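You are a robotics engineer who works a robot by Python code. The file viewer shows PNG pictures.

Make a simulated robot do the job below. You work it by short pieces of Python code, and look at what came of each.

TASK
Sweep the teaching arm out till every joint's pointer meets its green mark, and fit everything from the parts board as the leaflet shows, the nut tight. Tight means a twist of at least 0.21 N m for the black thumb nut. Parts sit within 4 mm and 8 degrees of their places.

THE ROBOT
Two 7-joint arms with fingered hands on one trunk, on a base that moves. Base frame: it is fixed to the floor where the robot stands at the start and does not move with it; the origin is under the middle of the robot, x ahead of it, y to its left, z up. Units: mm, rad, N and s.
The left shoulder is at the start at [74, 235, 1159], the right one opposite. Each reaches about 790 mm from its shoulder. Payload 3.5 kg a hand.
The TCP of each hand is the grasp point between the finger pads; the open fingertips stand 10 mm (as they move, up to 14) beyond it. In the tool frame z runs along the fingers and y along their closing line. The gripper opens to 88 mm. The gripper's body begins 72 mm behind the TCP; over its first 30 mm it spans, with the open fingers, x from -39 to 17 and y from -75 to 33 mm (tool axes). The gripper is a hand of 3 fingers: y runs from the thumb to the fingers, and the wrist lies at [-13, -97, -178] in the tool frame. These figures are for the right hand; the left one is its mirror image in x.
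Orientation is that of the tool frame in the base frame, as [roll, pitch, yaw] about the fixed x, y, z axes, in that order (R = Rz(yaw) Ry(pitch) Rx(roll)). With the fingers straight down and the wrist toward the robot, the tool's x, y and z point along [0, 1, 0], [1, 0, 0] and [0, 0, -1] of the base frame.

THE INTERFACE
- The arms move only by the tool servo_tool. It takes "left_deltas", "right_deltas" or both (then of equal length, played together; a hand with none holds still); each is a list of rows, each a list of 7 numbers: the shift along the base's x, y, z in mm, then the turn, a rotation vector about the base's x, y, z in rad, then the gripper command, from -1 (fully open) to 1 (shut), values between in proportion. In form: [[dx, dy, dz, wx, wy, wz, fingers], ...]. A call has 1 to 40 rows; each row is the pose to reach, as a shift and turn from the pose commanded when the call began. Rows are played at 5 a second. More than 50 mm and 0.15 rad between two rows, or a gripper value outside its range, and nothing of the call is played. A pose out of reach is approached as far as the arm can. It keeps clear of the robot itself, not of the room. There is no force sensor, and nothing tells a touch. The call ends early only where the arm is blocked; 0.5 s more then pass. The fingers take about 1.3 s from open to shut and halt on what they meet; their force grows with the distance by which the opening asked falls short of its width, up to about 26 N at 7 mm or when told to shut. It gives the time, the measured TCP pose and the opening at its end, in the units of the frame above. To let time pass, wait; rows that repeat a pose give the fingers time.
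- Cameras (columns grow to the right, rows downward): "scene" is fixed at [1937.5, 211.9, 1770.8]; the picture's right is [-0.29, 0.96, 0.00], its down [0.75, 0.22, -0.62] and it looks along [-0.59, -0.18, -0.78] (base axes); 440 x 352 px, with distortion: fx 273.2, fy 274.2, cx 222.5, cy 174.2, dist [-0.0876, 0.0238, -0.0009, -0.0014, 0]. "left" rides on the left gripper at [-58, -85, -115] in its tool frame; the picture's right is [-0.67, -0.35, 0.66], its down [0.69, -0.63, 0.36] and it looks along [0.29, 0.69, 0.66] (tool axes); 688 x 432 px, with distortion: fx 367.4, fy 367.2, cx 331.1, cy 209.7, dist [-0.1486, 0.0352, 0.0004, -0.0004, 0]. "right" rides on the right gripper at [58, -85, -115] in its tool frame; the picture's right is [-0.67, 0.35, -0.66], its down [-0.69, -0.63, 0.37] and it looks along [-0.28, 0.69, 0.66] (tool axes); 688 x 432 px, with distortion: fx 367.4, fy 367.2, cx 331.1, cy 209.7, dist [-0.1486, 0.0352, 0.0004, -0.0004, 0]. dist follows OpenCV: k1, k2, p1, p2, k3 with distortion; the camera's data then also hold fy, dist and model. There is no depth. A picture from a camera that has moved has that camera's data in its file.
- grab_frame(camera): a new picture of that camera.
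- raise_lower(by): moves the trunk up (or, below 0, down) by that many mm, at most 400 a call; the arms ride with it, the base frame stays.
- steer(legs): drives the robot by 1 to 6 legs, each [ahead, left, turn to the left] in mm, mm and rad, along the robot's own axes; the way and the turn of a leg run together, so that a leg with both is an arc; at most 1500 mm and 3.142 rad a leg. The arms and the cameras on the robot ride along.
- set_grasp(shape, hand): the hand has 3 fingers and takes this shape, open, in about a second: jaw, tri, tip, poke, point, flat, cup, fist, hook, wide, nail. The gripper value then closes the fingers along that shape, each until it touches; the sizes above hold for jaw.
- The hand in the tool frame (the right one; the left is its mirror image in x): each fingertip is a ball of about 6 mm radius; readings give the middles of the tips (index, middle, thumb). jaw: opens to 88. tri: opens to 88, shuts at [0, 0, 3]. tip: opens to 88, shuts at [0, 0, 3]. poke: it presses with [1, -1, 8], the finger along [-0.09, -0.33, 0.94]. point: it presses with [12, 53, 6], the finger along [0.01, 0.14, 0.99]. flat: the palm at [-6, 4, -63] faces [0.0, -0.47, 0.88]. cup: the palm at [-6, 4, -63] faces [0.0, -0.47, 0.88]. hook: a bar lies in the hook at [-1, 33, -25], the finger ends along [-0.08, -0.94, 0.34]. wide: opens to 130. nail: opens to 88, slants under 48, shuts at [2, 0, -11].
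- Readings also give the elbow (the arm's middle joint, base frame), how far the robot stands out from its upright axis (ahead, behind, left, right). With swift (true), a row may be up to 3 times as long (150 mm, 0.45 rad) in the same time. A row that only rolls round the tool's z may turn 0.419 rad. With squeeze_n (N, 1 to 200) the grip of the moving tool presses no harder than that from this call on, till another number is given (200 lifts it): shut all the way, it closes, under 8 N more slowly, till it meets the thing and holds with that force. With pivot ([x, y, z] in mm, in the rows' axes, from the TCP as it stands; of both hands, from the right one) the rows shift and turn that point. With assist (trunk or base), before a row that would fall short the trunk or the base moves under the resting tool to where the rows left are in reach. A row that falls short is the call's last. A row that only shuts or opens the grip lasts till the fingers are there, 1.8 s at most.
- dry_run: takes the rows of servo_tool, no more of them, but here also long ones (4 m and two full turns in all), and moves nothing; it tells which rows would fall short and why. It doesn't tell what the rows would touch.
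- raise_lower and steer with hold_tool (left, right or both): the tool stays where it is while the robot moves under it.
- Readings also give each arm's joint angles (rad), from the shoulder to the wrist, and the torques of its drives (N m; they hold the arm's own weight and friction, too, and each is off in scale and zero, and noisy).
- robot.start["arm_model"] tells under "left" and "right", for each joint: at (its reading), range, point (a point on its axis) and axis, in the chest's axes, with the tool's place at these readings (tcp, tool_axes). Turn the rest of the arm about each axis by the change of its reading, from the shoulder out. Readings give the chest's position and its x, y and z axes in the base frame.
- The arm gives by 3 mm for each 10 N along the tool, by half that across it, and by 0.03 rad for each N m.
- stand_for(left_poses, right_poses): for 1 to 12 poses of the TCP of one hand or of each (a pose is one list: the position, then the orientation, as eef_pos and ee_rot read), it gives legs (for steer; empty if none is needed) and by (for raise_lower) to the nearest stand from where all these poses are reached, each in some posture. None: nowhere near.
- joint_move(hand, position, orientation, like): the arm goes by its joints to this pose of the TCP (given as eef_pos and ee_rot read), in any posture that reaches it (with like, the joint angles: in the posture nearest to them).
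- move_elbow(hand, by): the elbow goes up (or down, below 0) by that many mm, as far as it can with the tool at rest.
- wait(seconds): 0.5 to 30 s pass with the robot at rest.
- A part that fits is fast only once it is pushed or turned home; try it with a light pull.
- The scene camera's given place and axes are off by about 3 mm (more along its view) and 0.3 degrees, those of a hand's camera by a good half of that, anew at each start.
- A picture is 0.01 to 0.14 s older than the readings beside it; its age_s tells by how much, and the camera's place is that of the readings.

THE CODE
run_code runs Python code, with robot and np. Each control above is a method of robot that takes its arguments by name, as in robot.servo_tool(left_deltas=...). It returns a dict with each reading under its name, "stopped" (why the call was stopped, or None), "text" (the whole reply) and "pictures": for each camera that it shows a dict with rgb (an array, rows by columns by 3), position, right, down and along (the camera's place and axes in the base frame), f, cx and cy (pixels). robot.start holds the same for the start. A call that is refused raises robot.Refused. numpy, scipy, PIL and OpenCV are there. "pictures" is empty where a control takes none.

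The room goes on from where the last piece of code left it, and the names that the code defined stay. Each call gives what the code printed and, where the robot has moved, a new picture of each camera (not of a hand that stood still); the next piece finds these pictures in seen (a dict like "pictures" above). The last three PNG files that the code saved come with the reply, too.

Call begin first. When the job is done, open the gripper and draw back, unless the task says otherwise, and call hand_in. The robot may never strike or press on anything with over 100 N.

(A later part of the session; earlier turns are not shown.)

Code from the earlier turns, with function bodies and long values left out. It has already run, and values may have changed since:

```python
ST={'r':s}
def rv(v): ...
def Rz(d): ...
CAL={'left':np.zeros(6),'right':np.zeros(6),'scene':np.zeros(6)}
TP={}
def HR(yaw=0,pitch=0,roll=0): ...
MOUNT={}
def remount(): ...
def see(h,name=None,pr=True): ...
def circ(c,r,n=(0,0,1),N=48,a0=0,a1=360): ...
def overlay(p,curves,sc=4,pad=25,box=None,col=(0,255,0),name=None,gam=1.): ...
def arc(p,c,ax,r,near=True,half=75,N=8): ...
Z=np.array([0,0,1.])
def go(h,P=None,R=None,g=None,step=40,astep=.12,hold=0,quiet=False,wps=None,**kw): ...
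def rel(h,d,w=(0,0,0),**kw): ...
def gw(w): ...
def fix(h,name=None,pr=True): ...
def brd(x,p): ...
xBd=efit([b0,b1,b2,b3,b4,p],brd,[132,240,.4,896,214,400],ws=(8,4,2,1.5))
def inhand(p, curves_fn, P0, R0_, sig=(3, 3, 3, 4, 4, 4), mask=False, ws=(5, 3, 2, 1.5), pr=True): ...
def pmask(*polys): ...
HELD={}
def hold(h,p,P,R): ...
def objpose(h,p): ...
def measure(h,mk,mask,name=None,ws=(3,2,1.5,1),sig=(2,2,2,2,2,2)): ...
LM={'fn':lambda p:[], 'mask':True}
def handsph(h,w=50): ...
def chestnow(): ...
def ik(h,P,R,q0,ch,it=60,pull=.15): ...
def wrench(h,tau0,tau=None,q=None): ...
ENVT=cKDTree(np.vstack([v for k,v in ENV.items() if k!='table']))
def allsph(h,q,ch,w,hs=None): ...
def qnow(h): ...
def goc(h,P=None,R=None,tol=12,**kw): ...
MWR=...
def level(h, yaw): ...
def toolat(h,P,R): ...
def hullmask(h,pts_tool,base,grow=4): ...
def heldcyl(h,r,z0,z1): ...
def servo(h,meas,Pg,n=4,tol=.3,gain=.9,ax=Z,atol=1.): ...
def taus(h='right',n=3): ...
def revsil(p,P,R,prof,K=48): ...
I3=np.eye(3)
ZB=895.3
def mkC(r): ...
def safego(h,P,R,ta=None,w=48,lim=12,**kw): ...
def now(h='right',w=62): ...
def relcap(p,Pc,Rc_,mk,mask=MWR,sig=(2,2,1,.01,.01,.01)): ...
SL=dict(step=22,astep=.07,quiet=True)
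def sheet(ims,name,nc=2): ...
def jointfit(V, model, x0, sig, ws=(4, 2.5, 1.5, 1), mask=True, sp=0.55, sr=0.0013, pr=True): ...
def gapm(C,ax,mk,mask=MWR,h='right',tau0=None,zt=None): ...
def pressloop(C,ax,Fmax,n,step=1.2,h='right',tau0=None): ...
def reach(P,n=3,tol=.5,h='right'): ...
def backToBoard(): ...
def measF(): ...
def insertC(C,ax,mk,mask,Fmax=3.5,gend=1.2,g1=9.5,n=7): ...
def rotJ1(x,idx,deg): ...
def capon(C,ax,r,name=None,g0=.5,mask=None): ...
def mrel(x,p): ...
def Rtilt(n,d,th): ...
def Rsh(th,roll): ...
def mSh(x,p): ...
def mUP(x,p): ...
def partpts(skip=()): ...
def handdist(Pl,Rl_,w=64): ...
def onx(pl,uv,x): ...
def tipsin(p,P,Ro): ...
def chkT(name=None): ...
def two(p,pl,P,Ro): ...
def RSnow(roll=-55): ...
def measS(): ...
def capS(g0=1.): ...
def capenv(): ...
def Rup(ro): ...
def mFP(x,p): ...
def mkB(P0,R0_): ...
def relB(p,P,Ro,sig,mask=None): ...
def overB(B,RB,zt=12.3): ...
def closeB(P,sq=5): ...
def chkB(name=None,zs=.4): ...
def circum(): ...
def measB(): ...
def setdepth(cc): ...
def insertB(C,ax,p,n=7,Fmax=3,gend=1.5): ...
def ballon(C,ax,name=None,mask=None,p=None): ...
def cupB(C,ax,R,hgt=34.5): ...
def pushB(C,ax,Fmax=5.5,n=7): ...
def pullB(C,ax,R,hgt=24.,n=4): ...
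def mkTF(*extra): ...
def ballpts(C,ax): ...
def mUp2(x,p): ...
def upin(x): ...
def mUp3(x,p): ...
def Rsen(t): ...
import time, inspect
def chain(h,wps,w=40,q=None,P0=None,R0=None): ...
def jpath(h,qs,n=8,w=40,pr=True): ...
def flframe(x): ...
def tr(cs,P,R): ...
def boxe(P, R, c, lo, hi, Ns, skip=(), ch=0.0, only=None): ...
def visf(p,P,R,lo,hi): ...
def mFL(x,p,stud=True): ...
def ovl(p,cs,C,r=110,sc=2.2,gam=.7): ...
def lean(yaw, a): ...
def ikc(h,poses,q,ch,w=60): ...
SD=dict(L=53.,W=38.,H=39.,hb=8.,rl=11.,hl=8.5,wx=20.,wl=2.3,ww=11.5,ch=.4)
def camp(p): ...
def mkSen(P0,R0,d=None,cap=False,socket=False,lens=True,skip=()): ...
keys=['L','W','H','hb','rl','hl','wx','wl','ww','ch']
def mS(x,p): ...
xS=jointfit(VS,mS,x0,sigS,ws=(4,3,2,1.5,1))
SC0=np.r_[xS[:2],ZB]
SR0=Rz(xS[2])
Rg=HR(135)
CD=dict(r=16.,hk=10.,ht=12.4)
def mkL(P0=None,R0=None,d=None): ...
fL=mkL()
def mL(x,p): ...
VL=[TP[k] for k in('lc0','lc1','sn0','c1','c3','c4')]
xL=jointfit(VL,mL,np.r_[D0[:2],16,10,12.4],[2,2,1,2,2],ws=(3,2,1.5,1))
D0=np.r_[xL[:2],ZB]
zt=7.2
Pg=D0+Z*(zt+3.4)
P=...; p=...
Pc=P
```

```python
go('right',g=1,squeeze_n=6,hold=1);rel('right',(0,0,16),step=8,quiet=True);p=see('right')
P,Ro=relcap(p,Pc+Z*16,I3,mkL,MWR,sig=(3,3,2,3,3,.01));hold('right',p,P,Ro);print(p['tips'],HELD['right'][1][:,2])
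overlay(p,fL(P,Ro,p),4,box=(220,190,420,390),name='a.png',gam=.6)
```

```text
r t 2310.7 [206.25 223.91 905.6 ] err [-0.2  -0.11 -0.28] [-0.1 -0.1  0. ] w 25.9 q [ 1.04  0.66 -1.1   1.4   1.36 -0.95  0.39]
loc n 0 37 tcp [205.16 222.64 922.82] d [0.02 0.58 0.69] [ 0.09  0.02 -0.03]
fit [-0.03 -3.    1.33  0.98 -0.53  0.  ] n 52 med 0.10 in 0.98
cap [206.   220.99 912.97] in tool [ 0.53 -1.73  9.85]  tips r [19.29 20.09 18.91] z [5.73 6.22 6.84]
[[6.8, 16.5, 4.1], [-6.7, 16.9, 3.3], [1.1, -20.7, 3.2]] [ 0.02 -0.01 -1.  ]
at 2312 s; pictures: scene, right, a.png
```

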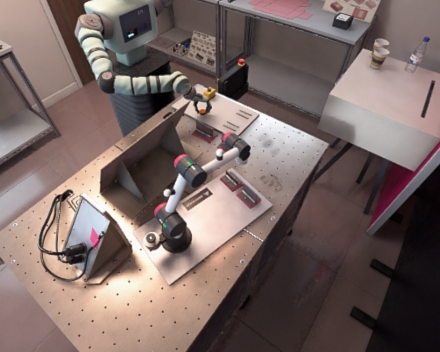

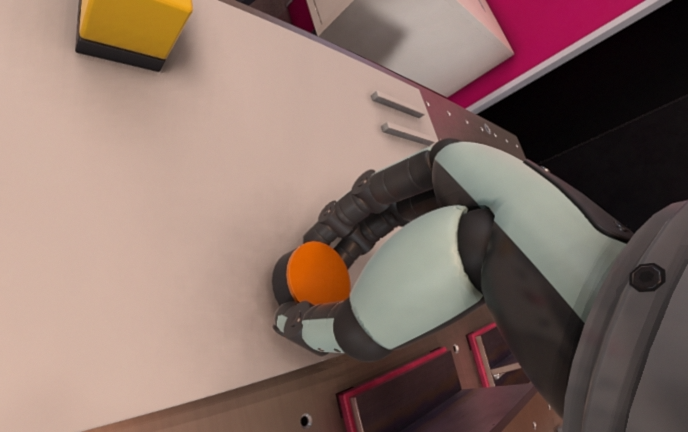

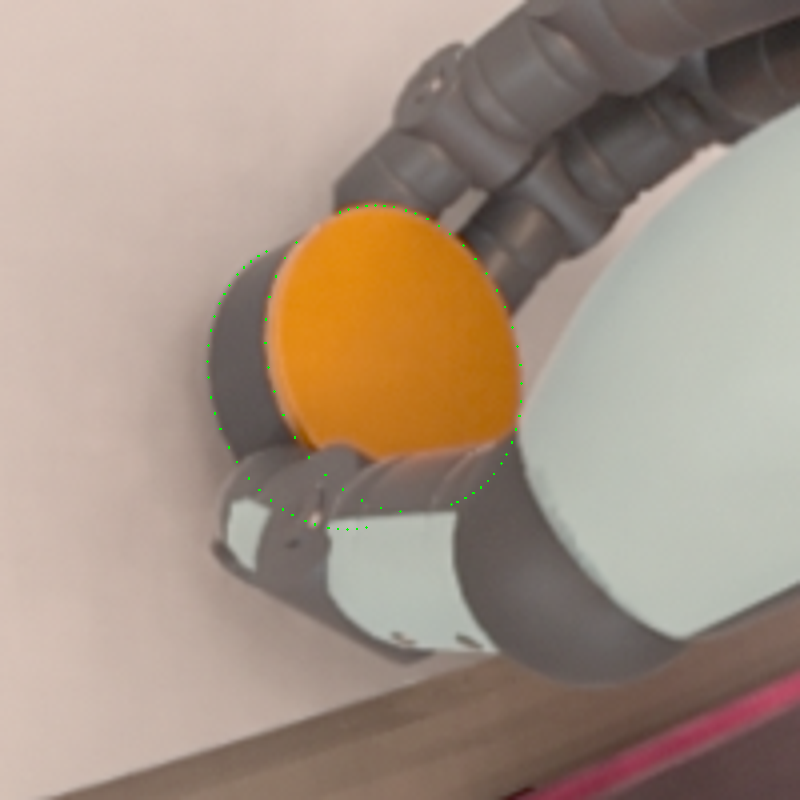

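```python
LT=SC0+Z*SD['H']   # seat of the cap: the sensor's top face
ML=MWR|pmask([(262,296),(300,296),(352,292),(352,365),(262,365)])
Rl=level('right',135)
rel('right',(0,0,60),**SL)
P,R=toolat('right',LT+Z*30,Rl);safego('right',P,R,w=30,lim=10,**SL)
fS0=mkSen(SC0,SR0,lens=False)
LM['fn']=lambda p:fS0(SC0,SR0,p)+brd(xBd,p)
LM['mask']=hullmask('right',heldcyl('right',16.5,0,14),MWR|pmask([(268,296),(352,292),(352,365),(268,365)],[(298,200),(440,140),(440,260),(300,260)]))
p,g_=gapm(LT,Z,mkL,ML)
overlay(p,p['curves']+mkSen(SC0,SR0)(SC0,SR0,p),4,box=(170,170,420,410),name='a.png',gam=.6)
```

```text
path [  0.    71.31 149.16 434.9  420.1    0.86]
Traceback (most recent call last):
  File "code386", line 9, in <module>
    p,g_=gapm(LT,Z,mkL,ML)
         ~~~~^^^^^^^^^^^^^
  File "code274", line 2, in gapm
    p=see(h,pr=False);P0,R0_=objpose(h,p);f=mk(P0,R0_);P,R=inhand(p,f,P0,R0_,mask=mask,ws=(4,2.5,1.5,1),sig=(1.5,1.5,1.5,2,2,2),pr=False);hold(h,p,P,R);p['curves']=f(P,R,p)
  File "code35", line 16, in see
    p=snapT(h,name);addmount(p);remount();return loc(p,pr)
                    ~~~~~~~~^^^
  File "code35", line 7, in addmount
    ML.append((t,R))
    ^^^^^^^^^
AttributeError: 'numpy.ndarray' object has no attribute 'append'
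at 2315 s; pictures: scene, right
```

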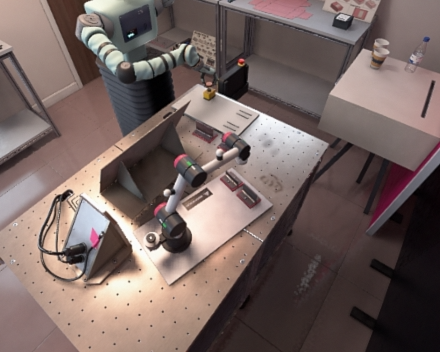

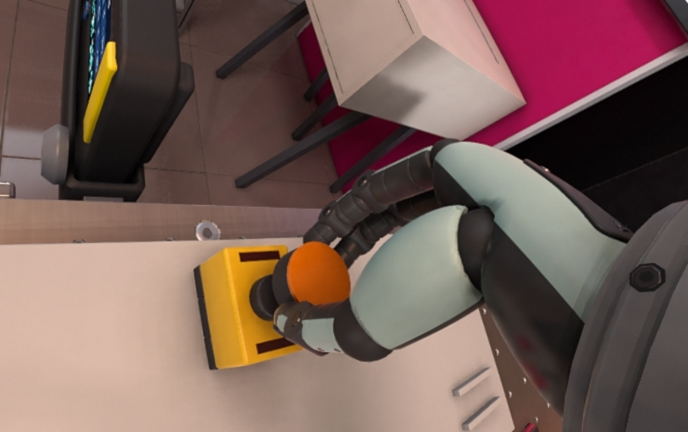

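```python
MLc=ML
M0=(MOUNT['right'][0].copy(),MOUNT['right'][1].copy());c=CAL['right'];R1=M0[1]@rv(c[3:]).T;t1=M0[0]-R1@c[:3]
ML=[(t1,R1)]*800;remount();print(MOUNT['right'][0]-M0[0],np.abs(MOUNT['right'][1]-M0[1]).max())
p,g_=gapm(LT,Z,mkL,MLc)
overlay(p,p['curves']+mkSen(SC0,SR0)(SC0,SR0,p),4,box=(170,200,400,400),name='a.png',gam=.6)
```

```text
[-0.  0. -0.] 1.199040866595169e-14
gap 28.7 lat [-0.1 -0.1  0. ] tilt 0.2 | tool gap 38.5 | in hand [ 0.4 -1.7  9.9] w 24.9
at 2315 s; pictures: a.png
```

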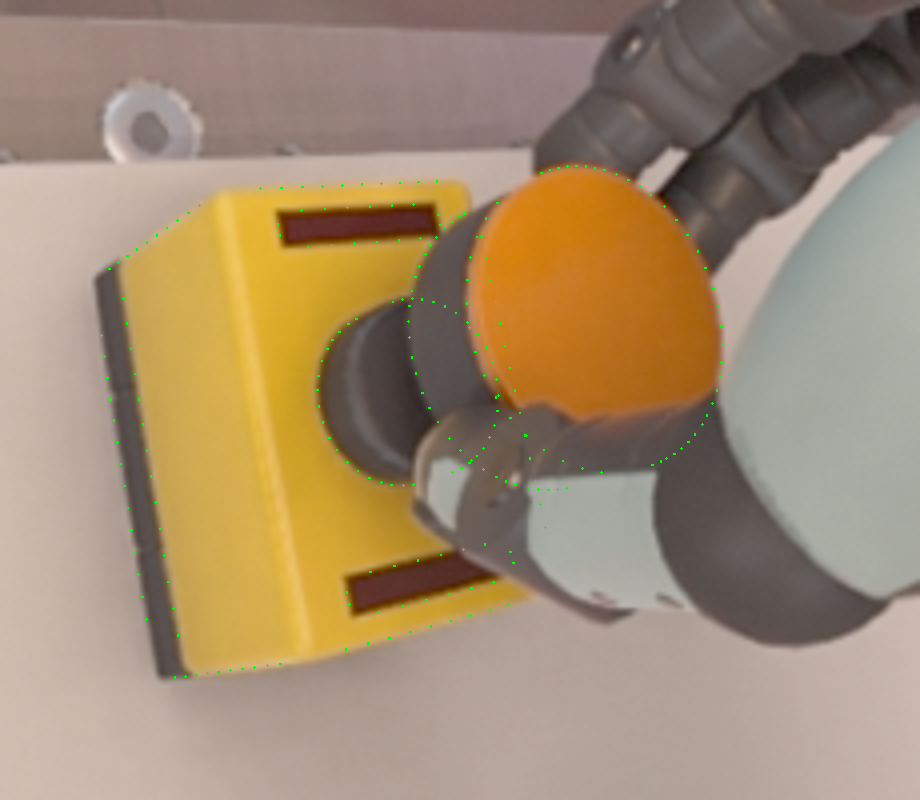

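```python
rel('right',(0,0,-16),step=5,hold=1,quiet=True)
p=insertC(LT,Z,mkL,MLc,Fmax=4,gend=.6,g1=10.5,n=8)
overlay(p,p['curves']+fS0(SC0,SR0,p),4,box=(170,170,400,390),name='a.png',gam=.6)
```

```text
gap 14.4 lat [-1.3  0.4  0. ] tilt 0.3 | tool gap 24.3 | in hand [ 0.4 -1.6  9.9] w 24.9
   off [-1.26  0.41  3.87] tilt 0.3
gap 9.0 lat [-0.5 -3.4  0. ] tilt 0.4 | tool gap 18.8 | in hand [ 0.5 -1.8  9.8] w 25.0
   off [-0.5  -3.37 -1.45] tilt 0.4
gap 10.8 lat [-0.3  3.3  0. ] tilt 3.3 | tool gap 21.0 | in hand [ 0.3 -1.4 10.3] w 25.0
   off [-0.32  3.26  0.26] tilt 3.3
gap 11.7 lat [-0.6 -0.9  0. ] tilt 0.2 | tool gap 21.6 | in hand [ 0.6 -1.7 10. ] w 25.0
   off [-0.64 -0.95  1.17] tilt 0.2
gap 11.1 lat [ 0.2 -0.7  0. ] tilt 0.1 | tool gap 20.9 | in hand [ 1.1 -1.9  9.7] w 25.3
    F 0.2 [-0.1 -0.  -0.2]
gap 8.3 lat [-0.  -0.4  0. ] tilt 0.2 | tool gap 18.4 | in hand [ 0.9 -1.6 10. ] w 25.3
    F -0.2 [ 0.1 -0.4  0.2]
gap 5.5 lat [-0.1  0.4  0. ] tilt 1.6 | tool gap 15.5 | in hand [ 1.3 -1.6 10. ] w 24.8
    F 0.4 [ 0.6  0.7 -0.4]
gap 3.0 lat [0.6 0.7 0. ] tilt 0.5 | tool gap 13.1 | in hand [ 0.6 -1.5 10.1] w 24.5
    F 0.7 [-0.4  0.8 -0.7]
gap 1.2 lat [0.2 0.4 0. ] tilt 1.1 | tool gap 11.5 | in hand [ 0.6 -1.5 10.3] w 24.9
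    F 0.3 [-0.2 -0.2 -0.3]
gap -0.8 lat [-0.5  0.5  0. ] tilt 0.8 | tool gap 9.6 | in hand [ 0.5 -1.3 10.4] w 25.0
    F 1.2 [ 0.3 -0.5 -1.2]
at 2330 s; pictures: scene, right, a.png
```

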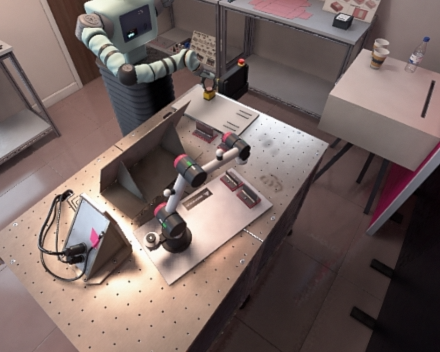

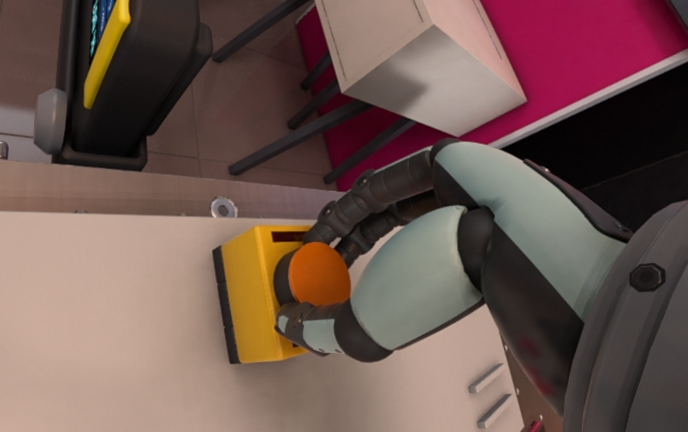

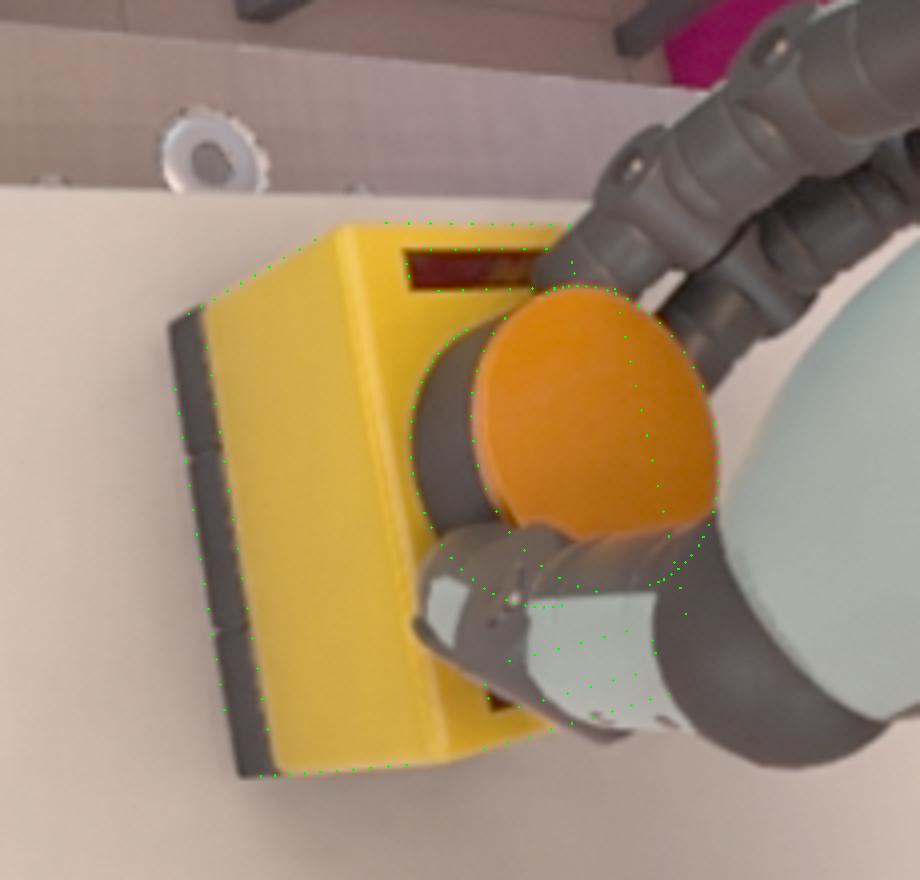

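```python
go('right',g=gw(42),hold=1,quiet=True);rel('right',(0,0,24),step=6,quiet=True)
LM['mask']=hullmask('right',[[0,0,0],[1,0,0],[0,1,0]],MWR)
p=fix('right','lc2')
P,Ro=inhand(p,fL,LT,I3,mask=MWR,sig=(1,1,1.5,2,2,.01));print('cap rel seat',P-LT,Ro[:,2])
go('right',g=1,squeeze_n=20,hold=2,quiet=True);print(ST['r']['right_fingertips'])
LM['mask']=MWR|pmask([(280,230),(440,140),(440,365),(280,365)])
CT=LT+Z*CD['ht']
p=fix('right',pr=False);goc('right',CT+Z*13,HR(135),step=4,quiet=True);p=reach(CT+Z*12,n=2,tol=.8)
tau0=taus('right',3)[0]
p=pressloop(CT,Z,8,8,step=1.3,tau0=tau0)
```

```text
loc n 0 105 tcp [ 65.61 155.57 970.54] d [-1.8   1.93 -0.08] [ 0.   -0.02 -0.05]
fit [ 0.2   0.38 -0.71  0.21 -0.07  0.  ] n 54 med 0.05 in 0.96
cap rel seat [ 0.2   0.38 -0.71] [-0. -0.  1.]
[[5.6, 1.3, 3.3], [-7.7, -1.2, 2.2], [-0.2, -2.0, 0.9]]
  reach err [ 0.8  -0.58 -0.02]
tool gap 11.8 lat [ 0.9 -0.2  0. ] F -0.0 [ 0.1 -0.4  0. ] cmd 10.1 [[6.7, 0.8, 2.9], [-8.2, -1.2, 2.4], [-0.3, 0.4, 0.7]]
tool gap 10.5 lat [1.1 1.1 0. ] F -0.1 [0.2 0.1 0.1] cmd 8.8 [[6.7, 0.8, 2.9], [-8.2, -1.2, 2.4], [-0.3, 0.4, 0.7]]
tool gap 7.3 lat [0.7 1.5 0. ] F 0.3 [-0.1  0.3 -0.3] cmd 7.5 [[6.7, 0.8, 2.9], [-8.2, -1.2, 2.4], [-0.3, 0.4, 0.7]]
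tool gap 7.6 lat [0.5 0.8 0. ] F 4.5 [ 0.8 -0.9 -4.5] cmd 6.2 [[6.7, 0.8, 2.9], [-8.2, -1.2, 2.4], [-0.3, 0.4, 0.7]]
tool gap 9.6 lat [ 0.6 -0.   0. ] F 6.0 [ 0.3 -2.3 -6. ] cmd 4.9 [[6.6, 0.0, 3.5], [-8.2, -1.2, 2.4], [-0.3, 0.4, 0.7]]
tool gap 9.7 lat [ 0.6 -0.1  0. ] F 7.0 [ 0.4 -1.5 -7. ] cmd 3.6 [[6.6, 0.0, 3.5], [-8.2, -1.2, 2.4], [-0.3, 0.4, 0.7]]
tool gap 11.0 lat [ 1.1 -0.7  0. ] F 11.7 [  0.5  -1.9 -11.7] cmd 2.3 [[6.6, 0.0, 3.5], [-8.2, -1.2, 2.4], [-0.3, 0.4, 0.7]]
at 2350 s; pictures: scene, right
```

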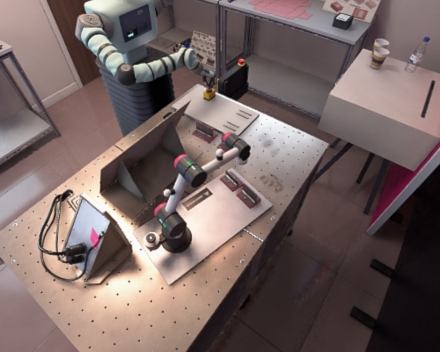

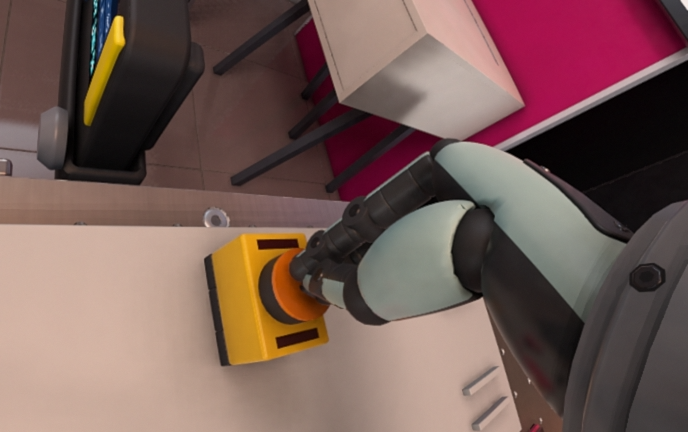

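```python
rel('right',(0,0,14),step=5,quiet=True);go('right',g=gw(44),hold=1,quiet=True)
LM['mask']=hullmask('right',np.array([[x,y,z] for x in(-17,17) for y in(-17,17) for z in(-4,26)]),MWR)
p=fix('right',pr=False);Pg=LT+Z*11.2
goc('right',Pg+Z*3,HR(135),step=4,quiet=True);p=reach(Pg,n=2,tol=.8)
tau0=taus('right',3)[0]
go('right',g=1,squeeze_n=6,hold=1);rel('right',(0,0,8),step=2,hold=1,quiet=True)
LM['fn']=lambda p:brd(xBd,p)
p=see('right');print(wrench('right',tau0,taus('right',3)[0])[0])
P,Ro=inhand(p,fS0,SC0+Z*4,SR0,mask=LM['mask'],sig=(2,2,5,2,2,2),ws=(8,5,3,2,1.5));print('sensor',P-SC0,Ro[:,2])
overlay(p,fS0(P,Ro,p),4,box=(170,170,400,390),name='a.png',gam=.6)
```

```text
reach err [ 0.13 -0.14  0.39]
r t 2357.8 [ 68.76 152.75 948.1 ] err [ 1.34  0.93 -0.91] [ 0.1 -0.1 -0.1] w 25.5 q [ 1.18  0.44 -1.18  1.58  1.16 -1.21  0.95]
loc n 0 15 tcp [ 66.4  151.83 959.28] d [-0.76 -0.    0.22] [-0.01  0.02 -0.02]
[0.34 0.13 1.11]
fit [ 0.04 -3.61  7.12 -0.45  0.57  0.63] n 52 med 0.10 in 0.96
sensor [ 0.04 -3.61 11.12] [0.01 0.01 1.  ]
at 2361 s; pictures: scene, right, a.png
```

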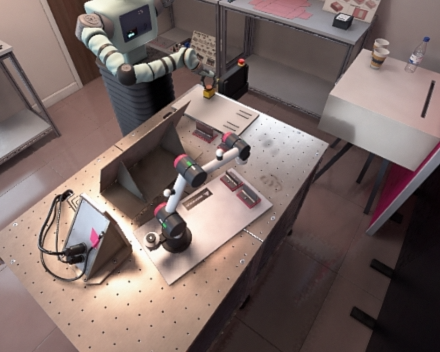

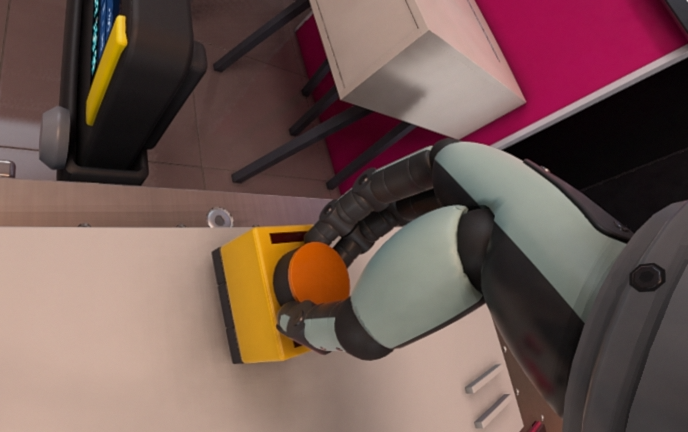

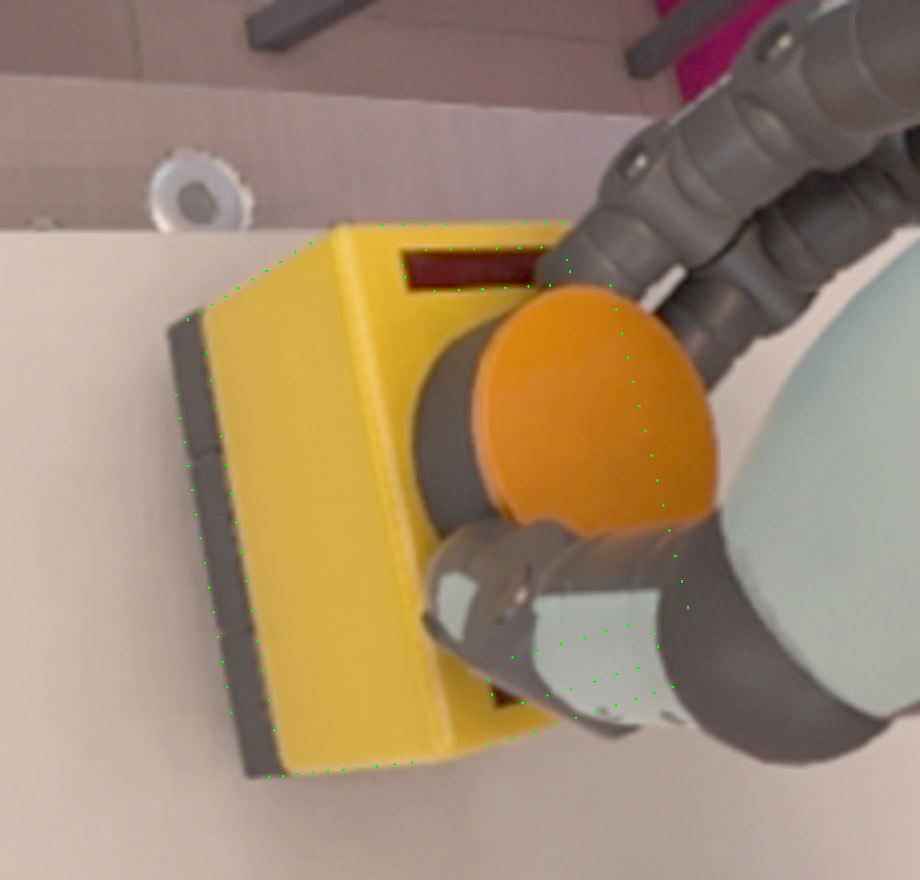

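```python
hold('right',p,P,Ro);print(HELD['right'])
ch=chestnow();q0=qnow('right')
for pl in [(100,150),(130,150),(130,100),(100,100)]:
    for yw in(60,75,90,105,120,135):
        C=np.r_[pl,ZB+21];o=ikc('right',[(C+[0,0,40],lean(yw,0)),(C,lean(yw,45)),(C+[0,0,30],lean(yw,0)),(C,lean(yw,-45)),(C,lean(yw,28))],q0,ch,66)
        print(pl,yw,'err',max(x[0] for x in o),'m',[float(x[1]) for x in o],'env',[x[2] for x in o],[x[3] for x in o],'q6',[float(x[4][5].round(2)) for x in o])
```

```text
(array([ 1.13, -1.25, 52.86]), array([[-0.72, -0.69, -0.02],
       [-0.69,  0.72, -0.  ],
       [ 0.01,  0.01, -1.  ]]))
(100, 150) 60 err 835.1 m [0.33, 0.02, 0.02, 0.02, 0.02] env [111, 73, 612, 647, 145] [142, 137, 455, 457, 215] q6 [-2.53, -2.11, -1.85, -1.69, -1.65]
(100, 150) 75 err 0.1 m [0.61, 0.1, 0.63, 0.71, 0.26] env [111, 55, 101, 44, 66] [156, 115, 153, 85, 130] q6 [-2.24, -2.34, -2.19, -1.16, -2.48]
(100, 150) 90 err 0.1 m [0.72, 0.26, 0.67, 0.77, 0.4] env [111, 52, 101, 44, 66] [161, 109, 149, 87, 129] q6 [-1.97, -2.42, -1.99, -0.89, -2.32]
(100, 150) 105 err 0.1 m [0.8, 0.35, 0.72, 0.9, 0.5] env [111, 41, 101, 44, 66] [165, 106, 145, 88, 126] q6 [-1.73, -2.28, -1.78, -0.71, -2.12]
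(100, 150) 120 err 0.1 m [0.8, 0.46, 0.77, 0.93, 0.6] env [111, 43, 101, 44, 66] [168, 108, 146, 89, 124] q6 [-1.5, -2.05, -1.58, -0.8, -1.89]
(100, 150) 135 err 0.1 m [0.83, 0.57, 0.82, 0.82, 0.69] env [111, 43, 101, 44, 66] [168, 108, 144, 61, 124] q6 [-1.32, -1.79, -1.42, -1.1, -1.65]
(130, 150) 60 err 854.2 m [0.31, 0.02, 0.02, 0.02, 0.02] env [111, 46, 643, 644, 176] [145, 110, 457, 457, 246] q6 [-2.55, -2.25, -2.0, -1.73, -1.56]
(130, 150) 75 err 0.2 m [0.63, 0.28, 0.69, 0.66, 0.32] env [111, 46, 101, 44, 66] [160, 108, 154, 86, 119] q6 [-2.24, -2.48, -2.18, -1.12, -2.55]
(130, 150) 90 err 0.1 m [0.76, 0.34, 0.76, 0.73, 0.49] env [111, 40, 101, 44, 66] [161, 105, 149, 89, 125] q6 [-1.96, -2.52, -1.97, -0.84, -2.36]
(130, 150) 105 err 0.2 m [0.73, 0.44, 0.74, 0.86, 0.59] env [111, 39, 101, 44, 66] [166, 105, 152, 91, 124] q6 [-1.7, -2.31, -1.77, -0.67, -2.13]
(130, 150) 120 err 0.1 m [0.73, 0.54, 0.75, 1.0, 0.69] env [111, 43, 101, 44, 66] [170, 107, 148, 91, 124] q6 [-1.48, -2.06, -1.56, -0.8, -1.89]
(130, 150) 135 err 0.1 m [0.77, 0.65, 0.79, 0.8, 0.75] env [111, 43, 101, 44, 66] [174, 108, 153, 61, 126] q6 [-1.3, -1.78, -1.39, -1.13, -1.64]
(130, 100) 60 err 50.3 m [0.02, 0.02, 0.15, 0.5, 0.02] env [111, 26, 101, 44, 65] [129, 92, 143, 115, 117] q6 [-2.84, -2.84, -2.47, -1.42, -2.7]
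(130, 100) 75 err 0.4 m [0.38, 0.34, 0.43, 0.49, 0.12] env [111, 46, 101, 44, 66] [156, 108, 171, 103, 120] q6 [-2.48, -2.41, -2.31, -1.22, -2.54]
(130, 100) 90 err 0.4 m [0.58, 0.43, 0.6, 0.55, 0.3] env [111, 43, 101, 44, 66] [170, 109, 162, 91, 118] q6 [-2.15, -2.4, -2.12, -0.94, -2.56]
(130, 100) 105 err 0.4 m [0.54, 0.36, 0.57, 0.66, 0.51] env [111, 55, 101, 44, 66] [177, 114, 143, 91, 123] q6 [-1.86, -2.43, -2.01, -0.74, -2.36]
(130, 100) 120 err 0.3 m [0.54, 0.53, 0.56, 0.82, 0.67] env [111, 55, 101, 44, 66] [178, 118, 157, 91, 129] q6 [-1.6, -2.23, -1.74, -0.75, -2.08]
(130, 100) 135 err 0.2 m [0.57, 0.64, 0.59, 0.91, 0.59] env [111, 55, 101, 44, 66] [176, 122, 157, 91, 133] q6 [-1.39, -1.93, -1.53, -1.02, -1.8]
(100, 100) 60 err 50.8 m [0.02, 0.02, 0.12, 0.53, 0.02] env [111, 41, 101, 44, 64] [130, 103, 143, 115, 119] q6 [-2.84, -2.84, -2.49, -1.44, -2.78]
(100, 100) 75 err 0.4 m [0.36, 0.23, 0.41, 0.55, 0.08] env [111, 55, 101, 44, 66] [148, 116, 170, 103, 123] q6 [-2.5, -2.46, -2.3, -1.25, -2.57]
(100, 100) 90 err 0.2 m [0.66, 0.34, 0.68, 0.59, 0.29] env [111, 55, 101, 44, 66] [163, 114, 156, 91, 122] q6 [-2.17, -2.43, -2.13, -1.0, -2.53]
(100, 100) 105 err 0.4 m [0.62, 0.32, 0.64, 0.7, 0.48] env [111, 55, 101, 44, 66] [171, 117, 139, 88, 122] q6 [-1.89, -2.49, -2.0, -0.8, -2.34]
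(100, 100) 120 err 0.2 m [0.61, 0.44, 0.63, 0.85, 0.59] env [111, 55, 101, 44, 66] [175, 119, 148, 89, 126] q6 [-1.64, -2.23, -1.76, -0.78, -2.09]
(100, 100) 135 err 0.2 m [0.63, 0.56, 0.65, 0.92, 0.67] env [111, 55, 101, 44, 66] [174, 120, 154, 89, 129] q6 [-1.43, -1.95, -1.57, -1.01, -1.82]
at 2361 s; pictures: none, as the robot has not moved
```

```python
SP=np.array([130,150,ZB]);Rn=Rz(-60)
Rt=Rn@HELD['right'][1].T
P,R=toolat('right',SP+Z*11,Rt)
fix('right',pr=False);safego('right',P,R,w=30,lim=10,step=12,astep=.07)
p=fix('right');P0,R0_=objpose('right',p);f=mkSen(P0,R0_,lens=False)
P,Ro=inhand(p,f,P0,R0_,mask=LM['mask'],sig=(1,1,1,1,1,1),ws=(4,3,2,1.5));hold('right',p,P,Ro);print(P-SP,Ro[:,2],HELD['right'][0])
tau0=taus('right',2)[0]
rel('right',SP-P+Z*1.5,step=3,hold=1,quiet=True)
for i in range(4):
    p=see('right',pr=False);P,Ro=objpose('right',p);Fv=wrench('right',tau0,taus('right',2)[0])[0];print(P-SP,Fv.round(1))
    if Fv[2]<-1.0 or P[2]<ZB-.3: break
    rel('right',(0,0,-1.2),step=1,hold=1,quiet=True)
go('right',g=gw(46),hold=1,quiet=True);rel('right',(0,0,40),step=10,quiet=True)
p=fix('right','sn3')
```

```text
path [  0.    52.92 179.94 510.47 512.32   0.61]
r t 2364.3 [130.2  152.03 958.6 ] err [-0.4   0.82 -0.57] [ 0.4 -0.1  0.5] w 24.7 q [ 1.15  0.36 -1.14  1.66  1.24 -2.16  2.36]
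loc n 3 66 tcp [129.97 152.18 958.98] d [-1.3   0.6   0.73] [-0.03 -0.04 -0.01]
fit [-0.32  1.18  0.75  2.05 -0.01  1.07] n 53 med 0.11 in 0.98
[-0.77  2.5  11.56] [-0.   -0.04  1.  ] [ 1.74 -0.19 52.1 ]
[ 0.86 -0.02  1.31] [ 0.8 -1.3 -3. ]
loc n 3 77 tcp [132.   148.54 987.66] d [ 0.41 -0.6  -0.08] [-0.16 -0.04 -0.09]
at 2370 s; pictures: scene, right
```

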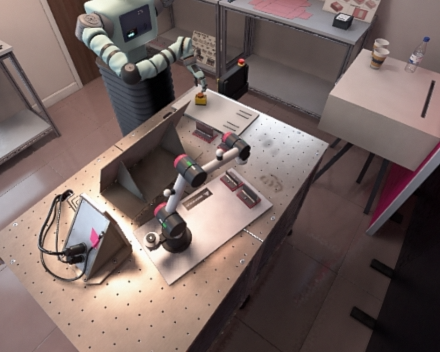

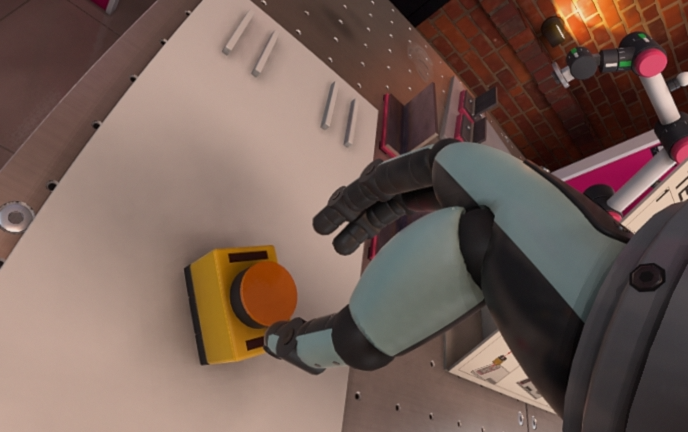

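```python
SD.update(hc0=0,hc1=CD['ht']-.3)
def mkSC(P0,R0,**kw):
    f0=mkSen(P0,R0,lens=False,**kw);c=None
    def f(P,R,p):
        o=f0(P,R,p)
        if (R0.T@(camp(p)-P0))[2]>60: o=o+fL(P+R[:,2]*(SD['H']-.4),R,p)
        return o
    return f
def onboard(p,P0,R0,mask=True,sig=(3,3,.3,.05,.05,3),ws=(6,4,2.5,1.5,1)):
    f=mkSC(P0,R0);P,R=inhand(p,f,P0,R0,mask=mask,sig=sig,ws=ws);p['curves']=f(P,R,p);return P,R
CAPM=hullmask('right',[[0,0,0],[1,0,0],[0,1,0]],MWR)
Ps,Rs=onboard(p,SP,Rz(120),mask=MWR);print(Ps,np.degrees(np.arctan2(Rs[1,0],Rs[0,0])))
yw=np.degrees(np.arctan2(Rs[1,0],Rs[0,0]));s_=HR(yw)[:,0];R1=lean(yw,45)
Gp=Ps+s_*3+Z*24-R1[:,2]*3
go('right',g=gw(78),hold=1,quiet=True)
LM['mask']=True
safego('right',Gp-R1[:,2]*75,R1,w=78,lim=10);now('right',78)
p=fix('right','sn4');Ps2,Rs2=onboard(p,Ps,Rs);print(Ps2-Ps)
ovl(p,p['curves'],Ps+Z*25,110,3.5).save('a.png')
```

```text
fit [ 1.31 -0.56  0.83 -0.03  0.01  1.22] n 149 med 0.15 in 0.95
[131.31 149.44 896.13] 121.22245643889225
path [  0.    66.63 173.41 501.35 522.49   0.55]
r t 2373.7 [ 80.3  117.89 975.6 ] err [-1.28 -1.41  0.32] [-0.3 -0.   0.5] w 77.7 q [ 1.36  0.15 -1.47  1.62  1.17 -2.24  1.69]
  clear: hand-env 67 arm-env 173 fing-arm 577 rest-arm 538 [ 1.36  0.15 -1.47  1.62  1.17 -2.24  1.69] zc 1240.5
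loc n 0 86 tcp [ 79.54 120.32 975.9 ] d [-0.88  0.01  1.23] [ 0.08 -0.05 -0.11]
fit [ 0.71  0.13 -0.79 -0.01  0.03 -0.11] n 168 med 0.19 in 0.92
[ 0.71  0.13 -0.79]
at 2374 s; pictures: scene, right, a.png
```

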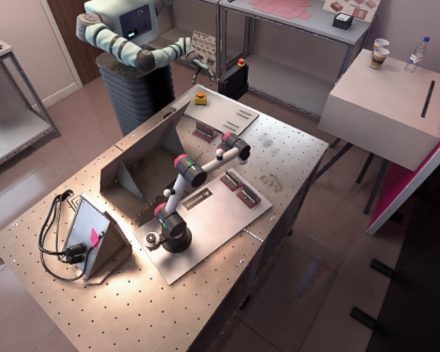

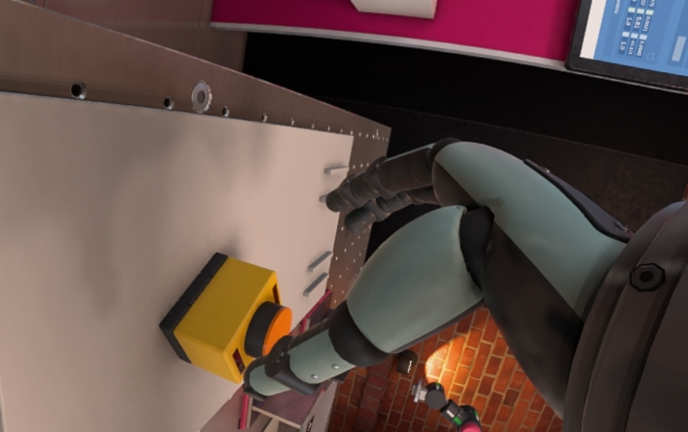

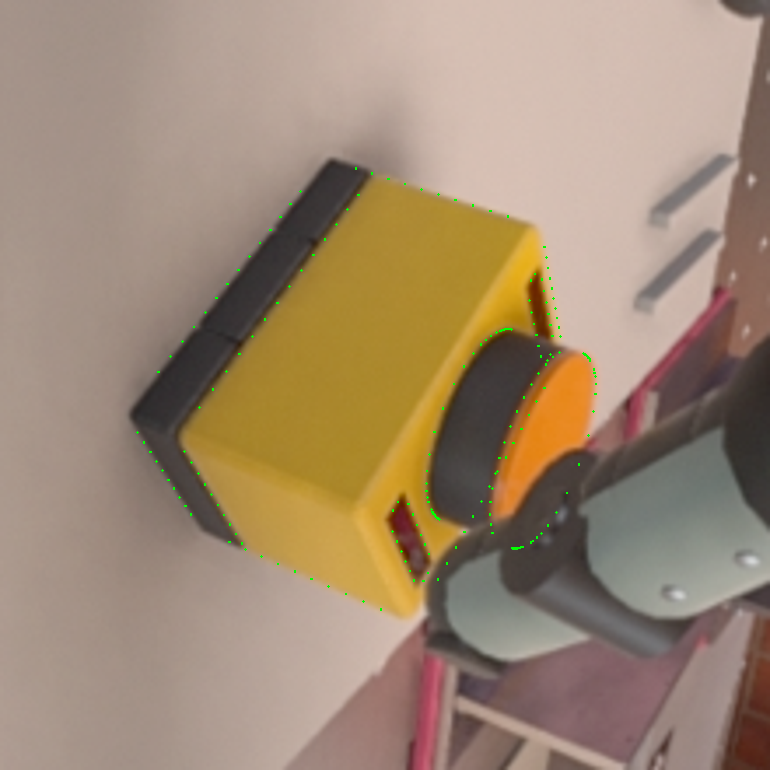

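```python
Ps=Ps2.copy();Ps[2]=ZB;Rs=Rs2;Gp=Ps+s_*3+Z*24-R1[:,2]*3
print(handsph('right',60).round())
safego('right',Gp-R1[:,2]*25,R1,w=78,lim=3,step=12);p=fix('right',pr=False);P_,R_=onboard(p,Ps,Rs);print(P_-Ps)
safego('right',Gp+(P_-Ps),R1,w=78,lim=0,step=6,hold=1);now('right',78)
p=fix('right','sn5');P_,R_=onboard(p,Ps,Rs);Pt,Rt=p['ttrue'];print((np.array(p['tips'])@Rt.T+Pt-P_)@R_)
ovl(p,p['curves'],Ps+Z*25,120,3.3).save('a.png')
```

```text
[[   5.   36.    3.    7.]
 [   5.   39.   -8.    8.]
 [   5.   40.  -19.    9.]
 [   3.   39.  -30.    9.]
 [   3.   31.  -42.    9.]
 [   3.   26.  -55.   10.]
 [  -9.   36.    3.    7.]
 [  -9.   39.   -8.    8.]
 [  -9.   40.  -19.    9.]
 [ -11.   39.  -30.    9.]
 [ -11.   31.  -42.    9.]
 [ -11.   26.  -55.   10.]
 [   0.  -36.    3.    7.]
 [   0.  -39.   -8.    9.]
 [   0.  -40.  -20.   10.]
 [   0.  -40.  -33.   12.]
 [   0.  -31.  -50.   16.]
 [   0.  -30.  -68.   19.]
 [  -8.    8.  -75.   24.]
 [ -10.  -20.  -92.   28.]
 [ -11.  -48. -112.   32.]
 [ -12.  -72. -145.   42.]
 [ -13.  -97. -178.   50.]
 [  58.  -85. -115.   22.]
 [  45.  -95. -135.   25.]]
path [  0.    30.47 133.65 550.59 530.66   0.57]
r t 2375.1 [116.12 137.15 939.1 ] err [ 3.6 -0.6  0. ] [0.2 0.1 0. ] w 77.7 q [ 1.33  0.24 -1.55  1.62  1.05 -2.09  1.65]
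fit [-0.12 -0.37 -0.03 -0.02  0.02  0.09] n 98 med 0.20 in 0.79
[-0.12 -0.37 -0.03]
path [  0.    13.08 114.12 539.08 527.41   0.64]
r t 2376.5 [127.38 144.46 920.  ] err [-0.14 -2.09 -1.39] [ 0.2 -0.  -0.2] w 77.7 q [ 1.31  0.26 -1.59  1.59  0.98 -2.01  1.62]
  clear: hand-env 12 arm-env 112 fing-arm 538 rest-arm 529 [ 1.31  0.26 -1.59  1.59  0.98 -2.01  1.62] zc 1239.8
loc n 0 46 tcp [126.74 144.53 920.76] d [-2.1   0.06  1.23] [ 0.03  0.06 -0.02]
fit [ 0.4  -0.1  -0.59  0.03  0.01 -0.04] n 58 med 0.29 in 0.81
[[ 44.01  10.59  18.11]
 [ 43.19  -0.41  28.04]
 [-46.6    5.79  24.2 ]]
at 2376 s; pictures: scene, right, a.png
```

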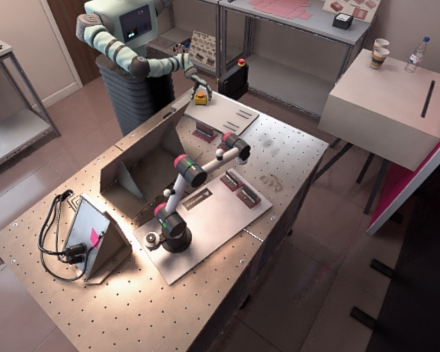

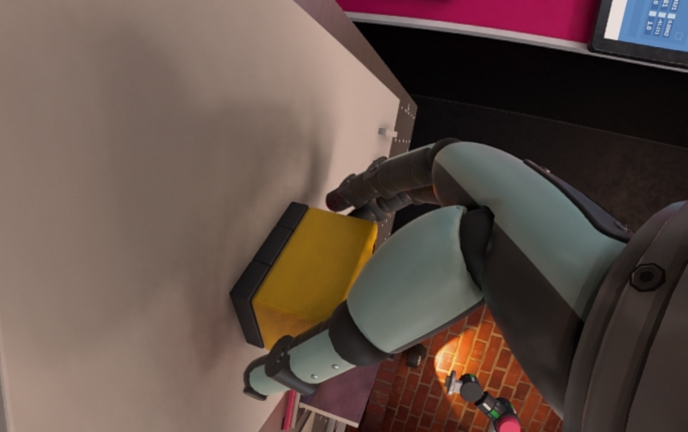

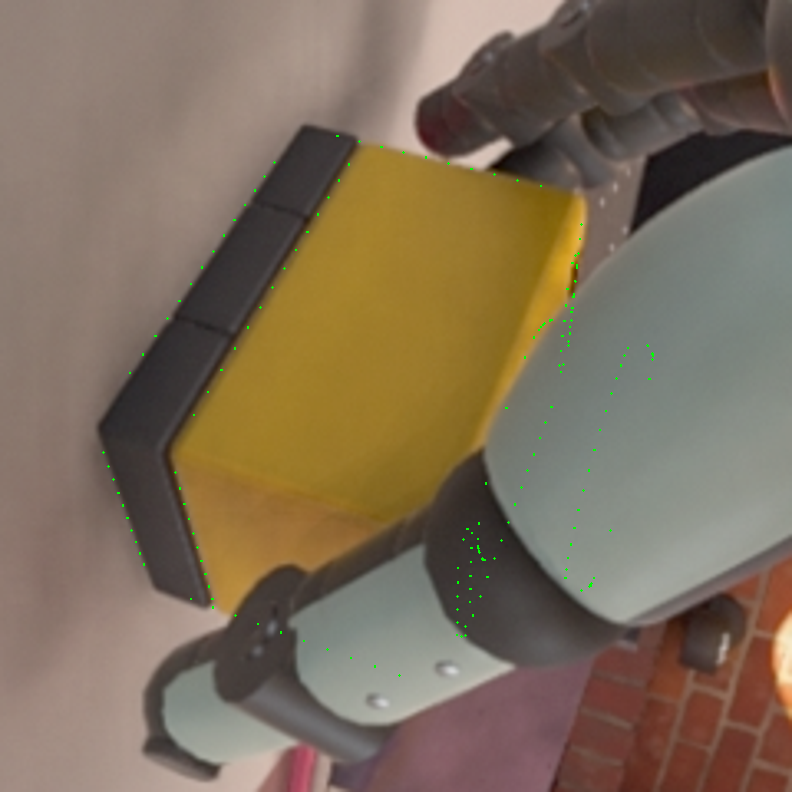

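```python
rel('right',Rt[:,1]*1.2-s_*1,step=2,hold=1,quiet=True)
go('right',g=gw(62),hold=1,quiet=True)
go('right',g=1,squeeze_n=10,hold=2);rel('right',(0,0,20),step=5,hold=1,quiet=True)
p=see('right');f=mkSC(P_+Z*20,R_)
P,Ro=inhand(p,f,P_+Z*20,R_,mask=True,sig=(3,3,3,3,3,3),ws=(8,5,3,2,1.5,1));hold('right',p,P,Ro);print(P,Ro[:,2],HELD['right'])
Pt,Rt=p['ttrue'];print((np.array(p['tips'])@Rt.T+Pt-P)@Ro)
ovl(p,f(P,Ro,p),P+Z*25,120,3.3).save('a.png')
```

```text
r t 2379.8 [128.33 146.2  920.4 ] err [ 1.35  0.13 -0.36] [0.  0.1 0.1] w 51.6 q [ 1.31  0.26 -1.59  1.59  0.98 -2.01  1.62]
loc n 0 48 tcp [127.79 148.54 942.68] d [-1.64  0.04  0.25] [ 0.    0.04 -0.04]
fit [ 0.4   1.95  1.18  1.07 -0.47 -0.62] n 63 med 0.34 in 0.79
[132.82 151.42 915.89] [-0.01 -0.02  1.  ] (array([14.86, -0.17, 23.03]), array([[-0.01,  0.72, -0.7 ],
       [ 1.  ,  0.01, -0.01],
       [ 0.  , -0.7 , -0.72]]))
[[ 31.26   8.81  18.41]
 [ 32.6   -1.9   30.33]
 [-31.81   2.72  24.55]]
at 2381 s; pictures: scene, right, a.png
```

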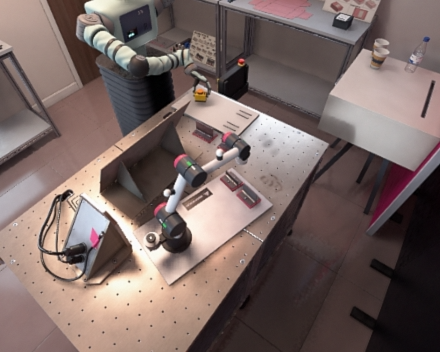

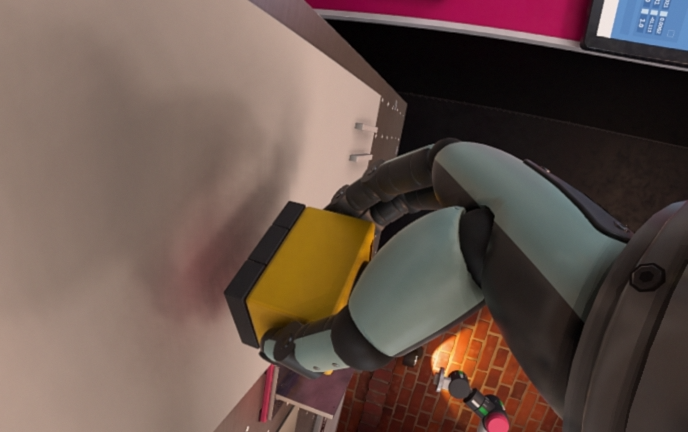

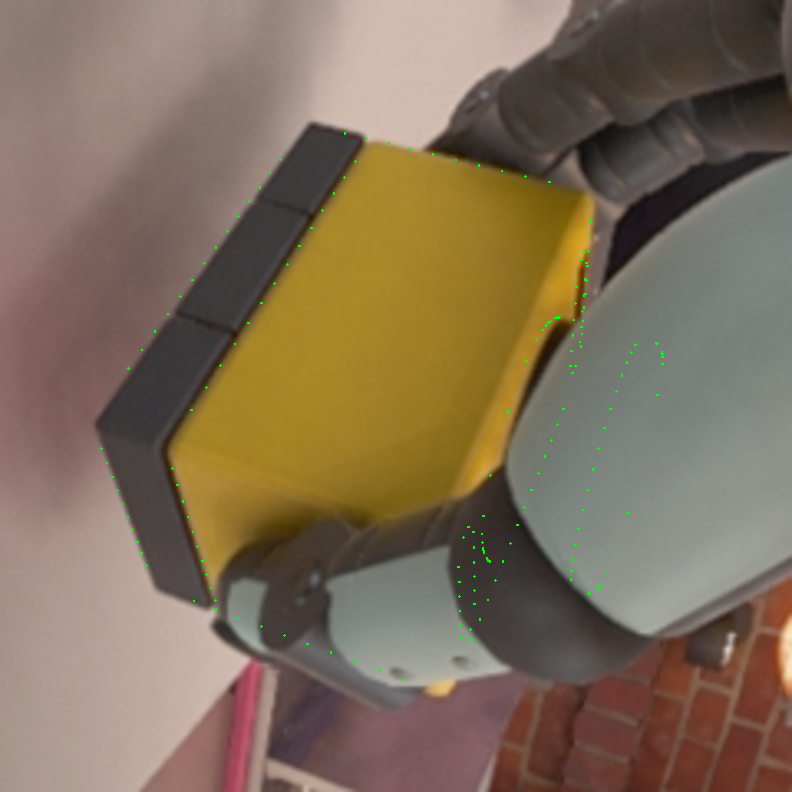

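```python
ex=Rs[:,0];Rside=np.stack([ex,Z,np.cross(ex,Z)],1)
Rt2=Rside@HELD['right'][1].T
Pside=np.array([130,150,ZB+SD['W']/2])-Rside[:,2]*22
P2,_=toolat('right',Pside,Rt2);print(P2,Rt2[:,2])
fix('right',pr=False)
safego('right',[130,148,950],lean(yw,0),w=55,lim=10,step=10,astep=.08);now('right',55)
safego('right',P2+Z*22,Rt2,w=55,lim=10,step=10,astep=.08);now('right',55)
p=fix('right');P0,R0_=objpose('right',p);f=mkSC(P0,R0_)
P,Ro=inhand(p,f,P0,R0_,mask=True,sig=(1.5,1.5,1.5,2,2,2),ws=(4,3,2,1.5,1));hold('right',p,P,Ro);print(P-Pside,Ro[:,1],HELD['right'][0])
ovl(p,f(P,Ro,p),P+Ro[:,2]*25,120,3.3).save('a.png')
```

```text
[133.98 152.85 919.31] [-0.61 -0.37 -0.7 ]
path [  0.    35.26 144.94 522.24 506.27   0.72]
r t 2383.5 [129.92 146.79 948.8 ] err [-0.08 -1.21 -1.2 ] [0. 0. 0.] w 50.6 q [ 1.2   0.62 -1.28  1.77  1.08 -1.27  1.33]
  clear: hand-env 43 arm-env 181 fing-arm 521 rest-arm 507 [ 1.2   0.62 -1.28  1.77  1.08 -1.27  1.33] zc 1240.0
path [  0.    30.46  97.63 488.45 426.47   0.74]
r t 2386.6 [135.27 151.04 939.  ] err [ 1.29 -1.81 -2.31] [ 0.3  0.3 -0. ] w 50.6 q [ 0.91  0.69 -1.04  1.48  1.91 -0.7   0.41]
  clear: hand-env 28 arm-env 96 fing-arm 488 rest-arm 427 [ 0.91  0.69 -1.04  1.48  1.91 -0.7   0.41] zc 1238.6
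loc n 2 93 tcp [133.47 152.56 938.79] d [-0.77  2.34 -0.8 ] [ 0.05 -0.02 -0.09]
fit [ 0.16  0.1  -0.74  0.28  0.41  0.32] n 59 med 0.25 in 0.66
[-0.41 -0.07 18.69] [ 0.01 -0.01  1.  ] [14.2  -0.18 23.42]
at 2387 s; pictures: scene, right, a.png
```

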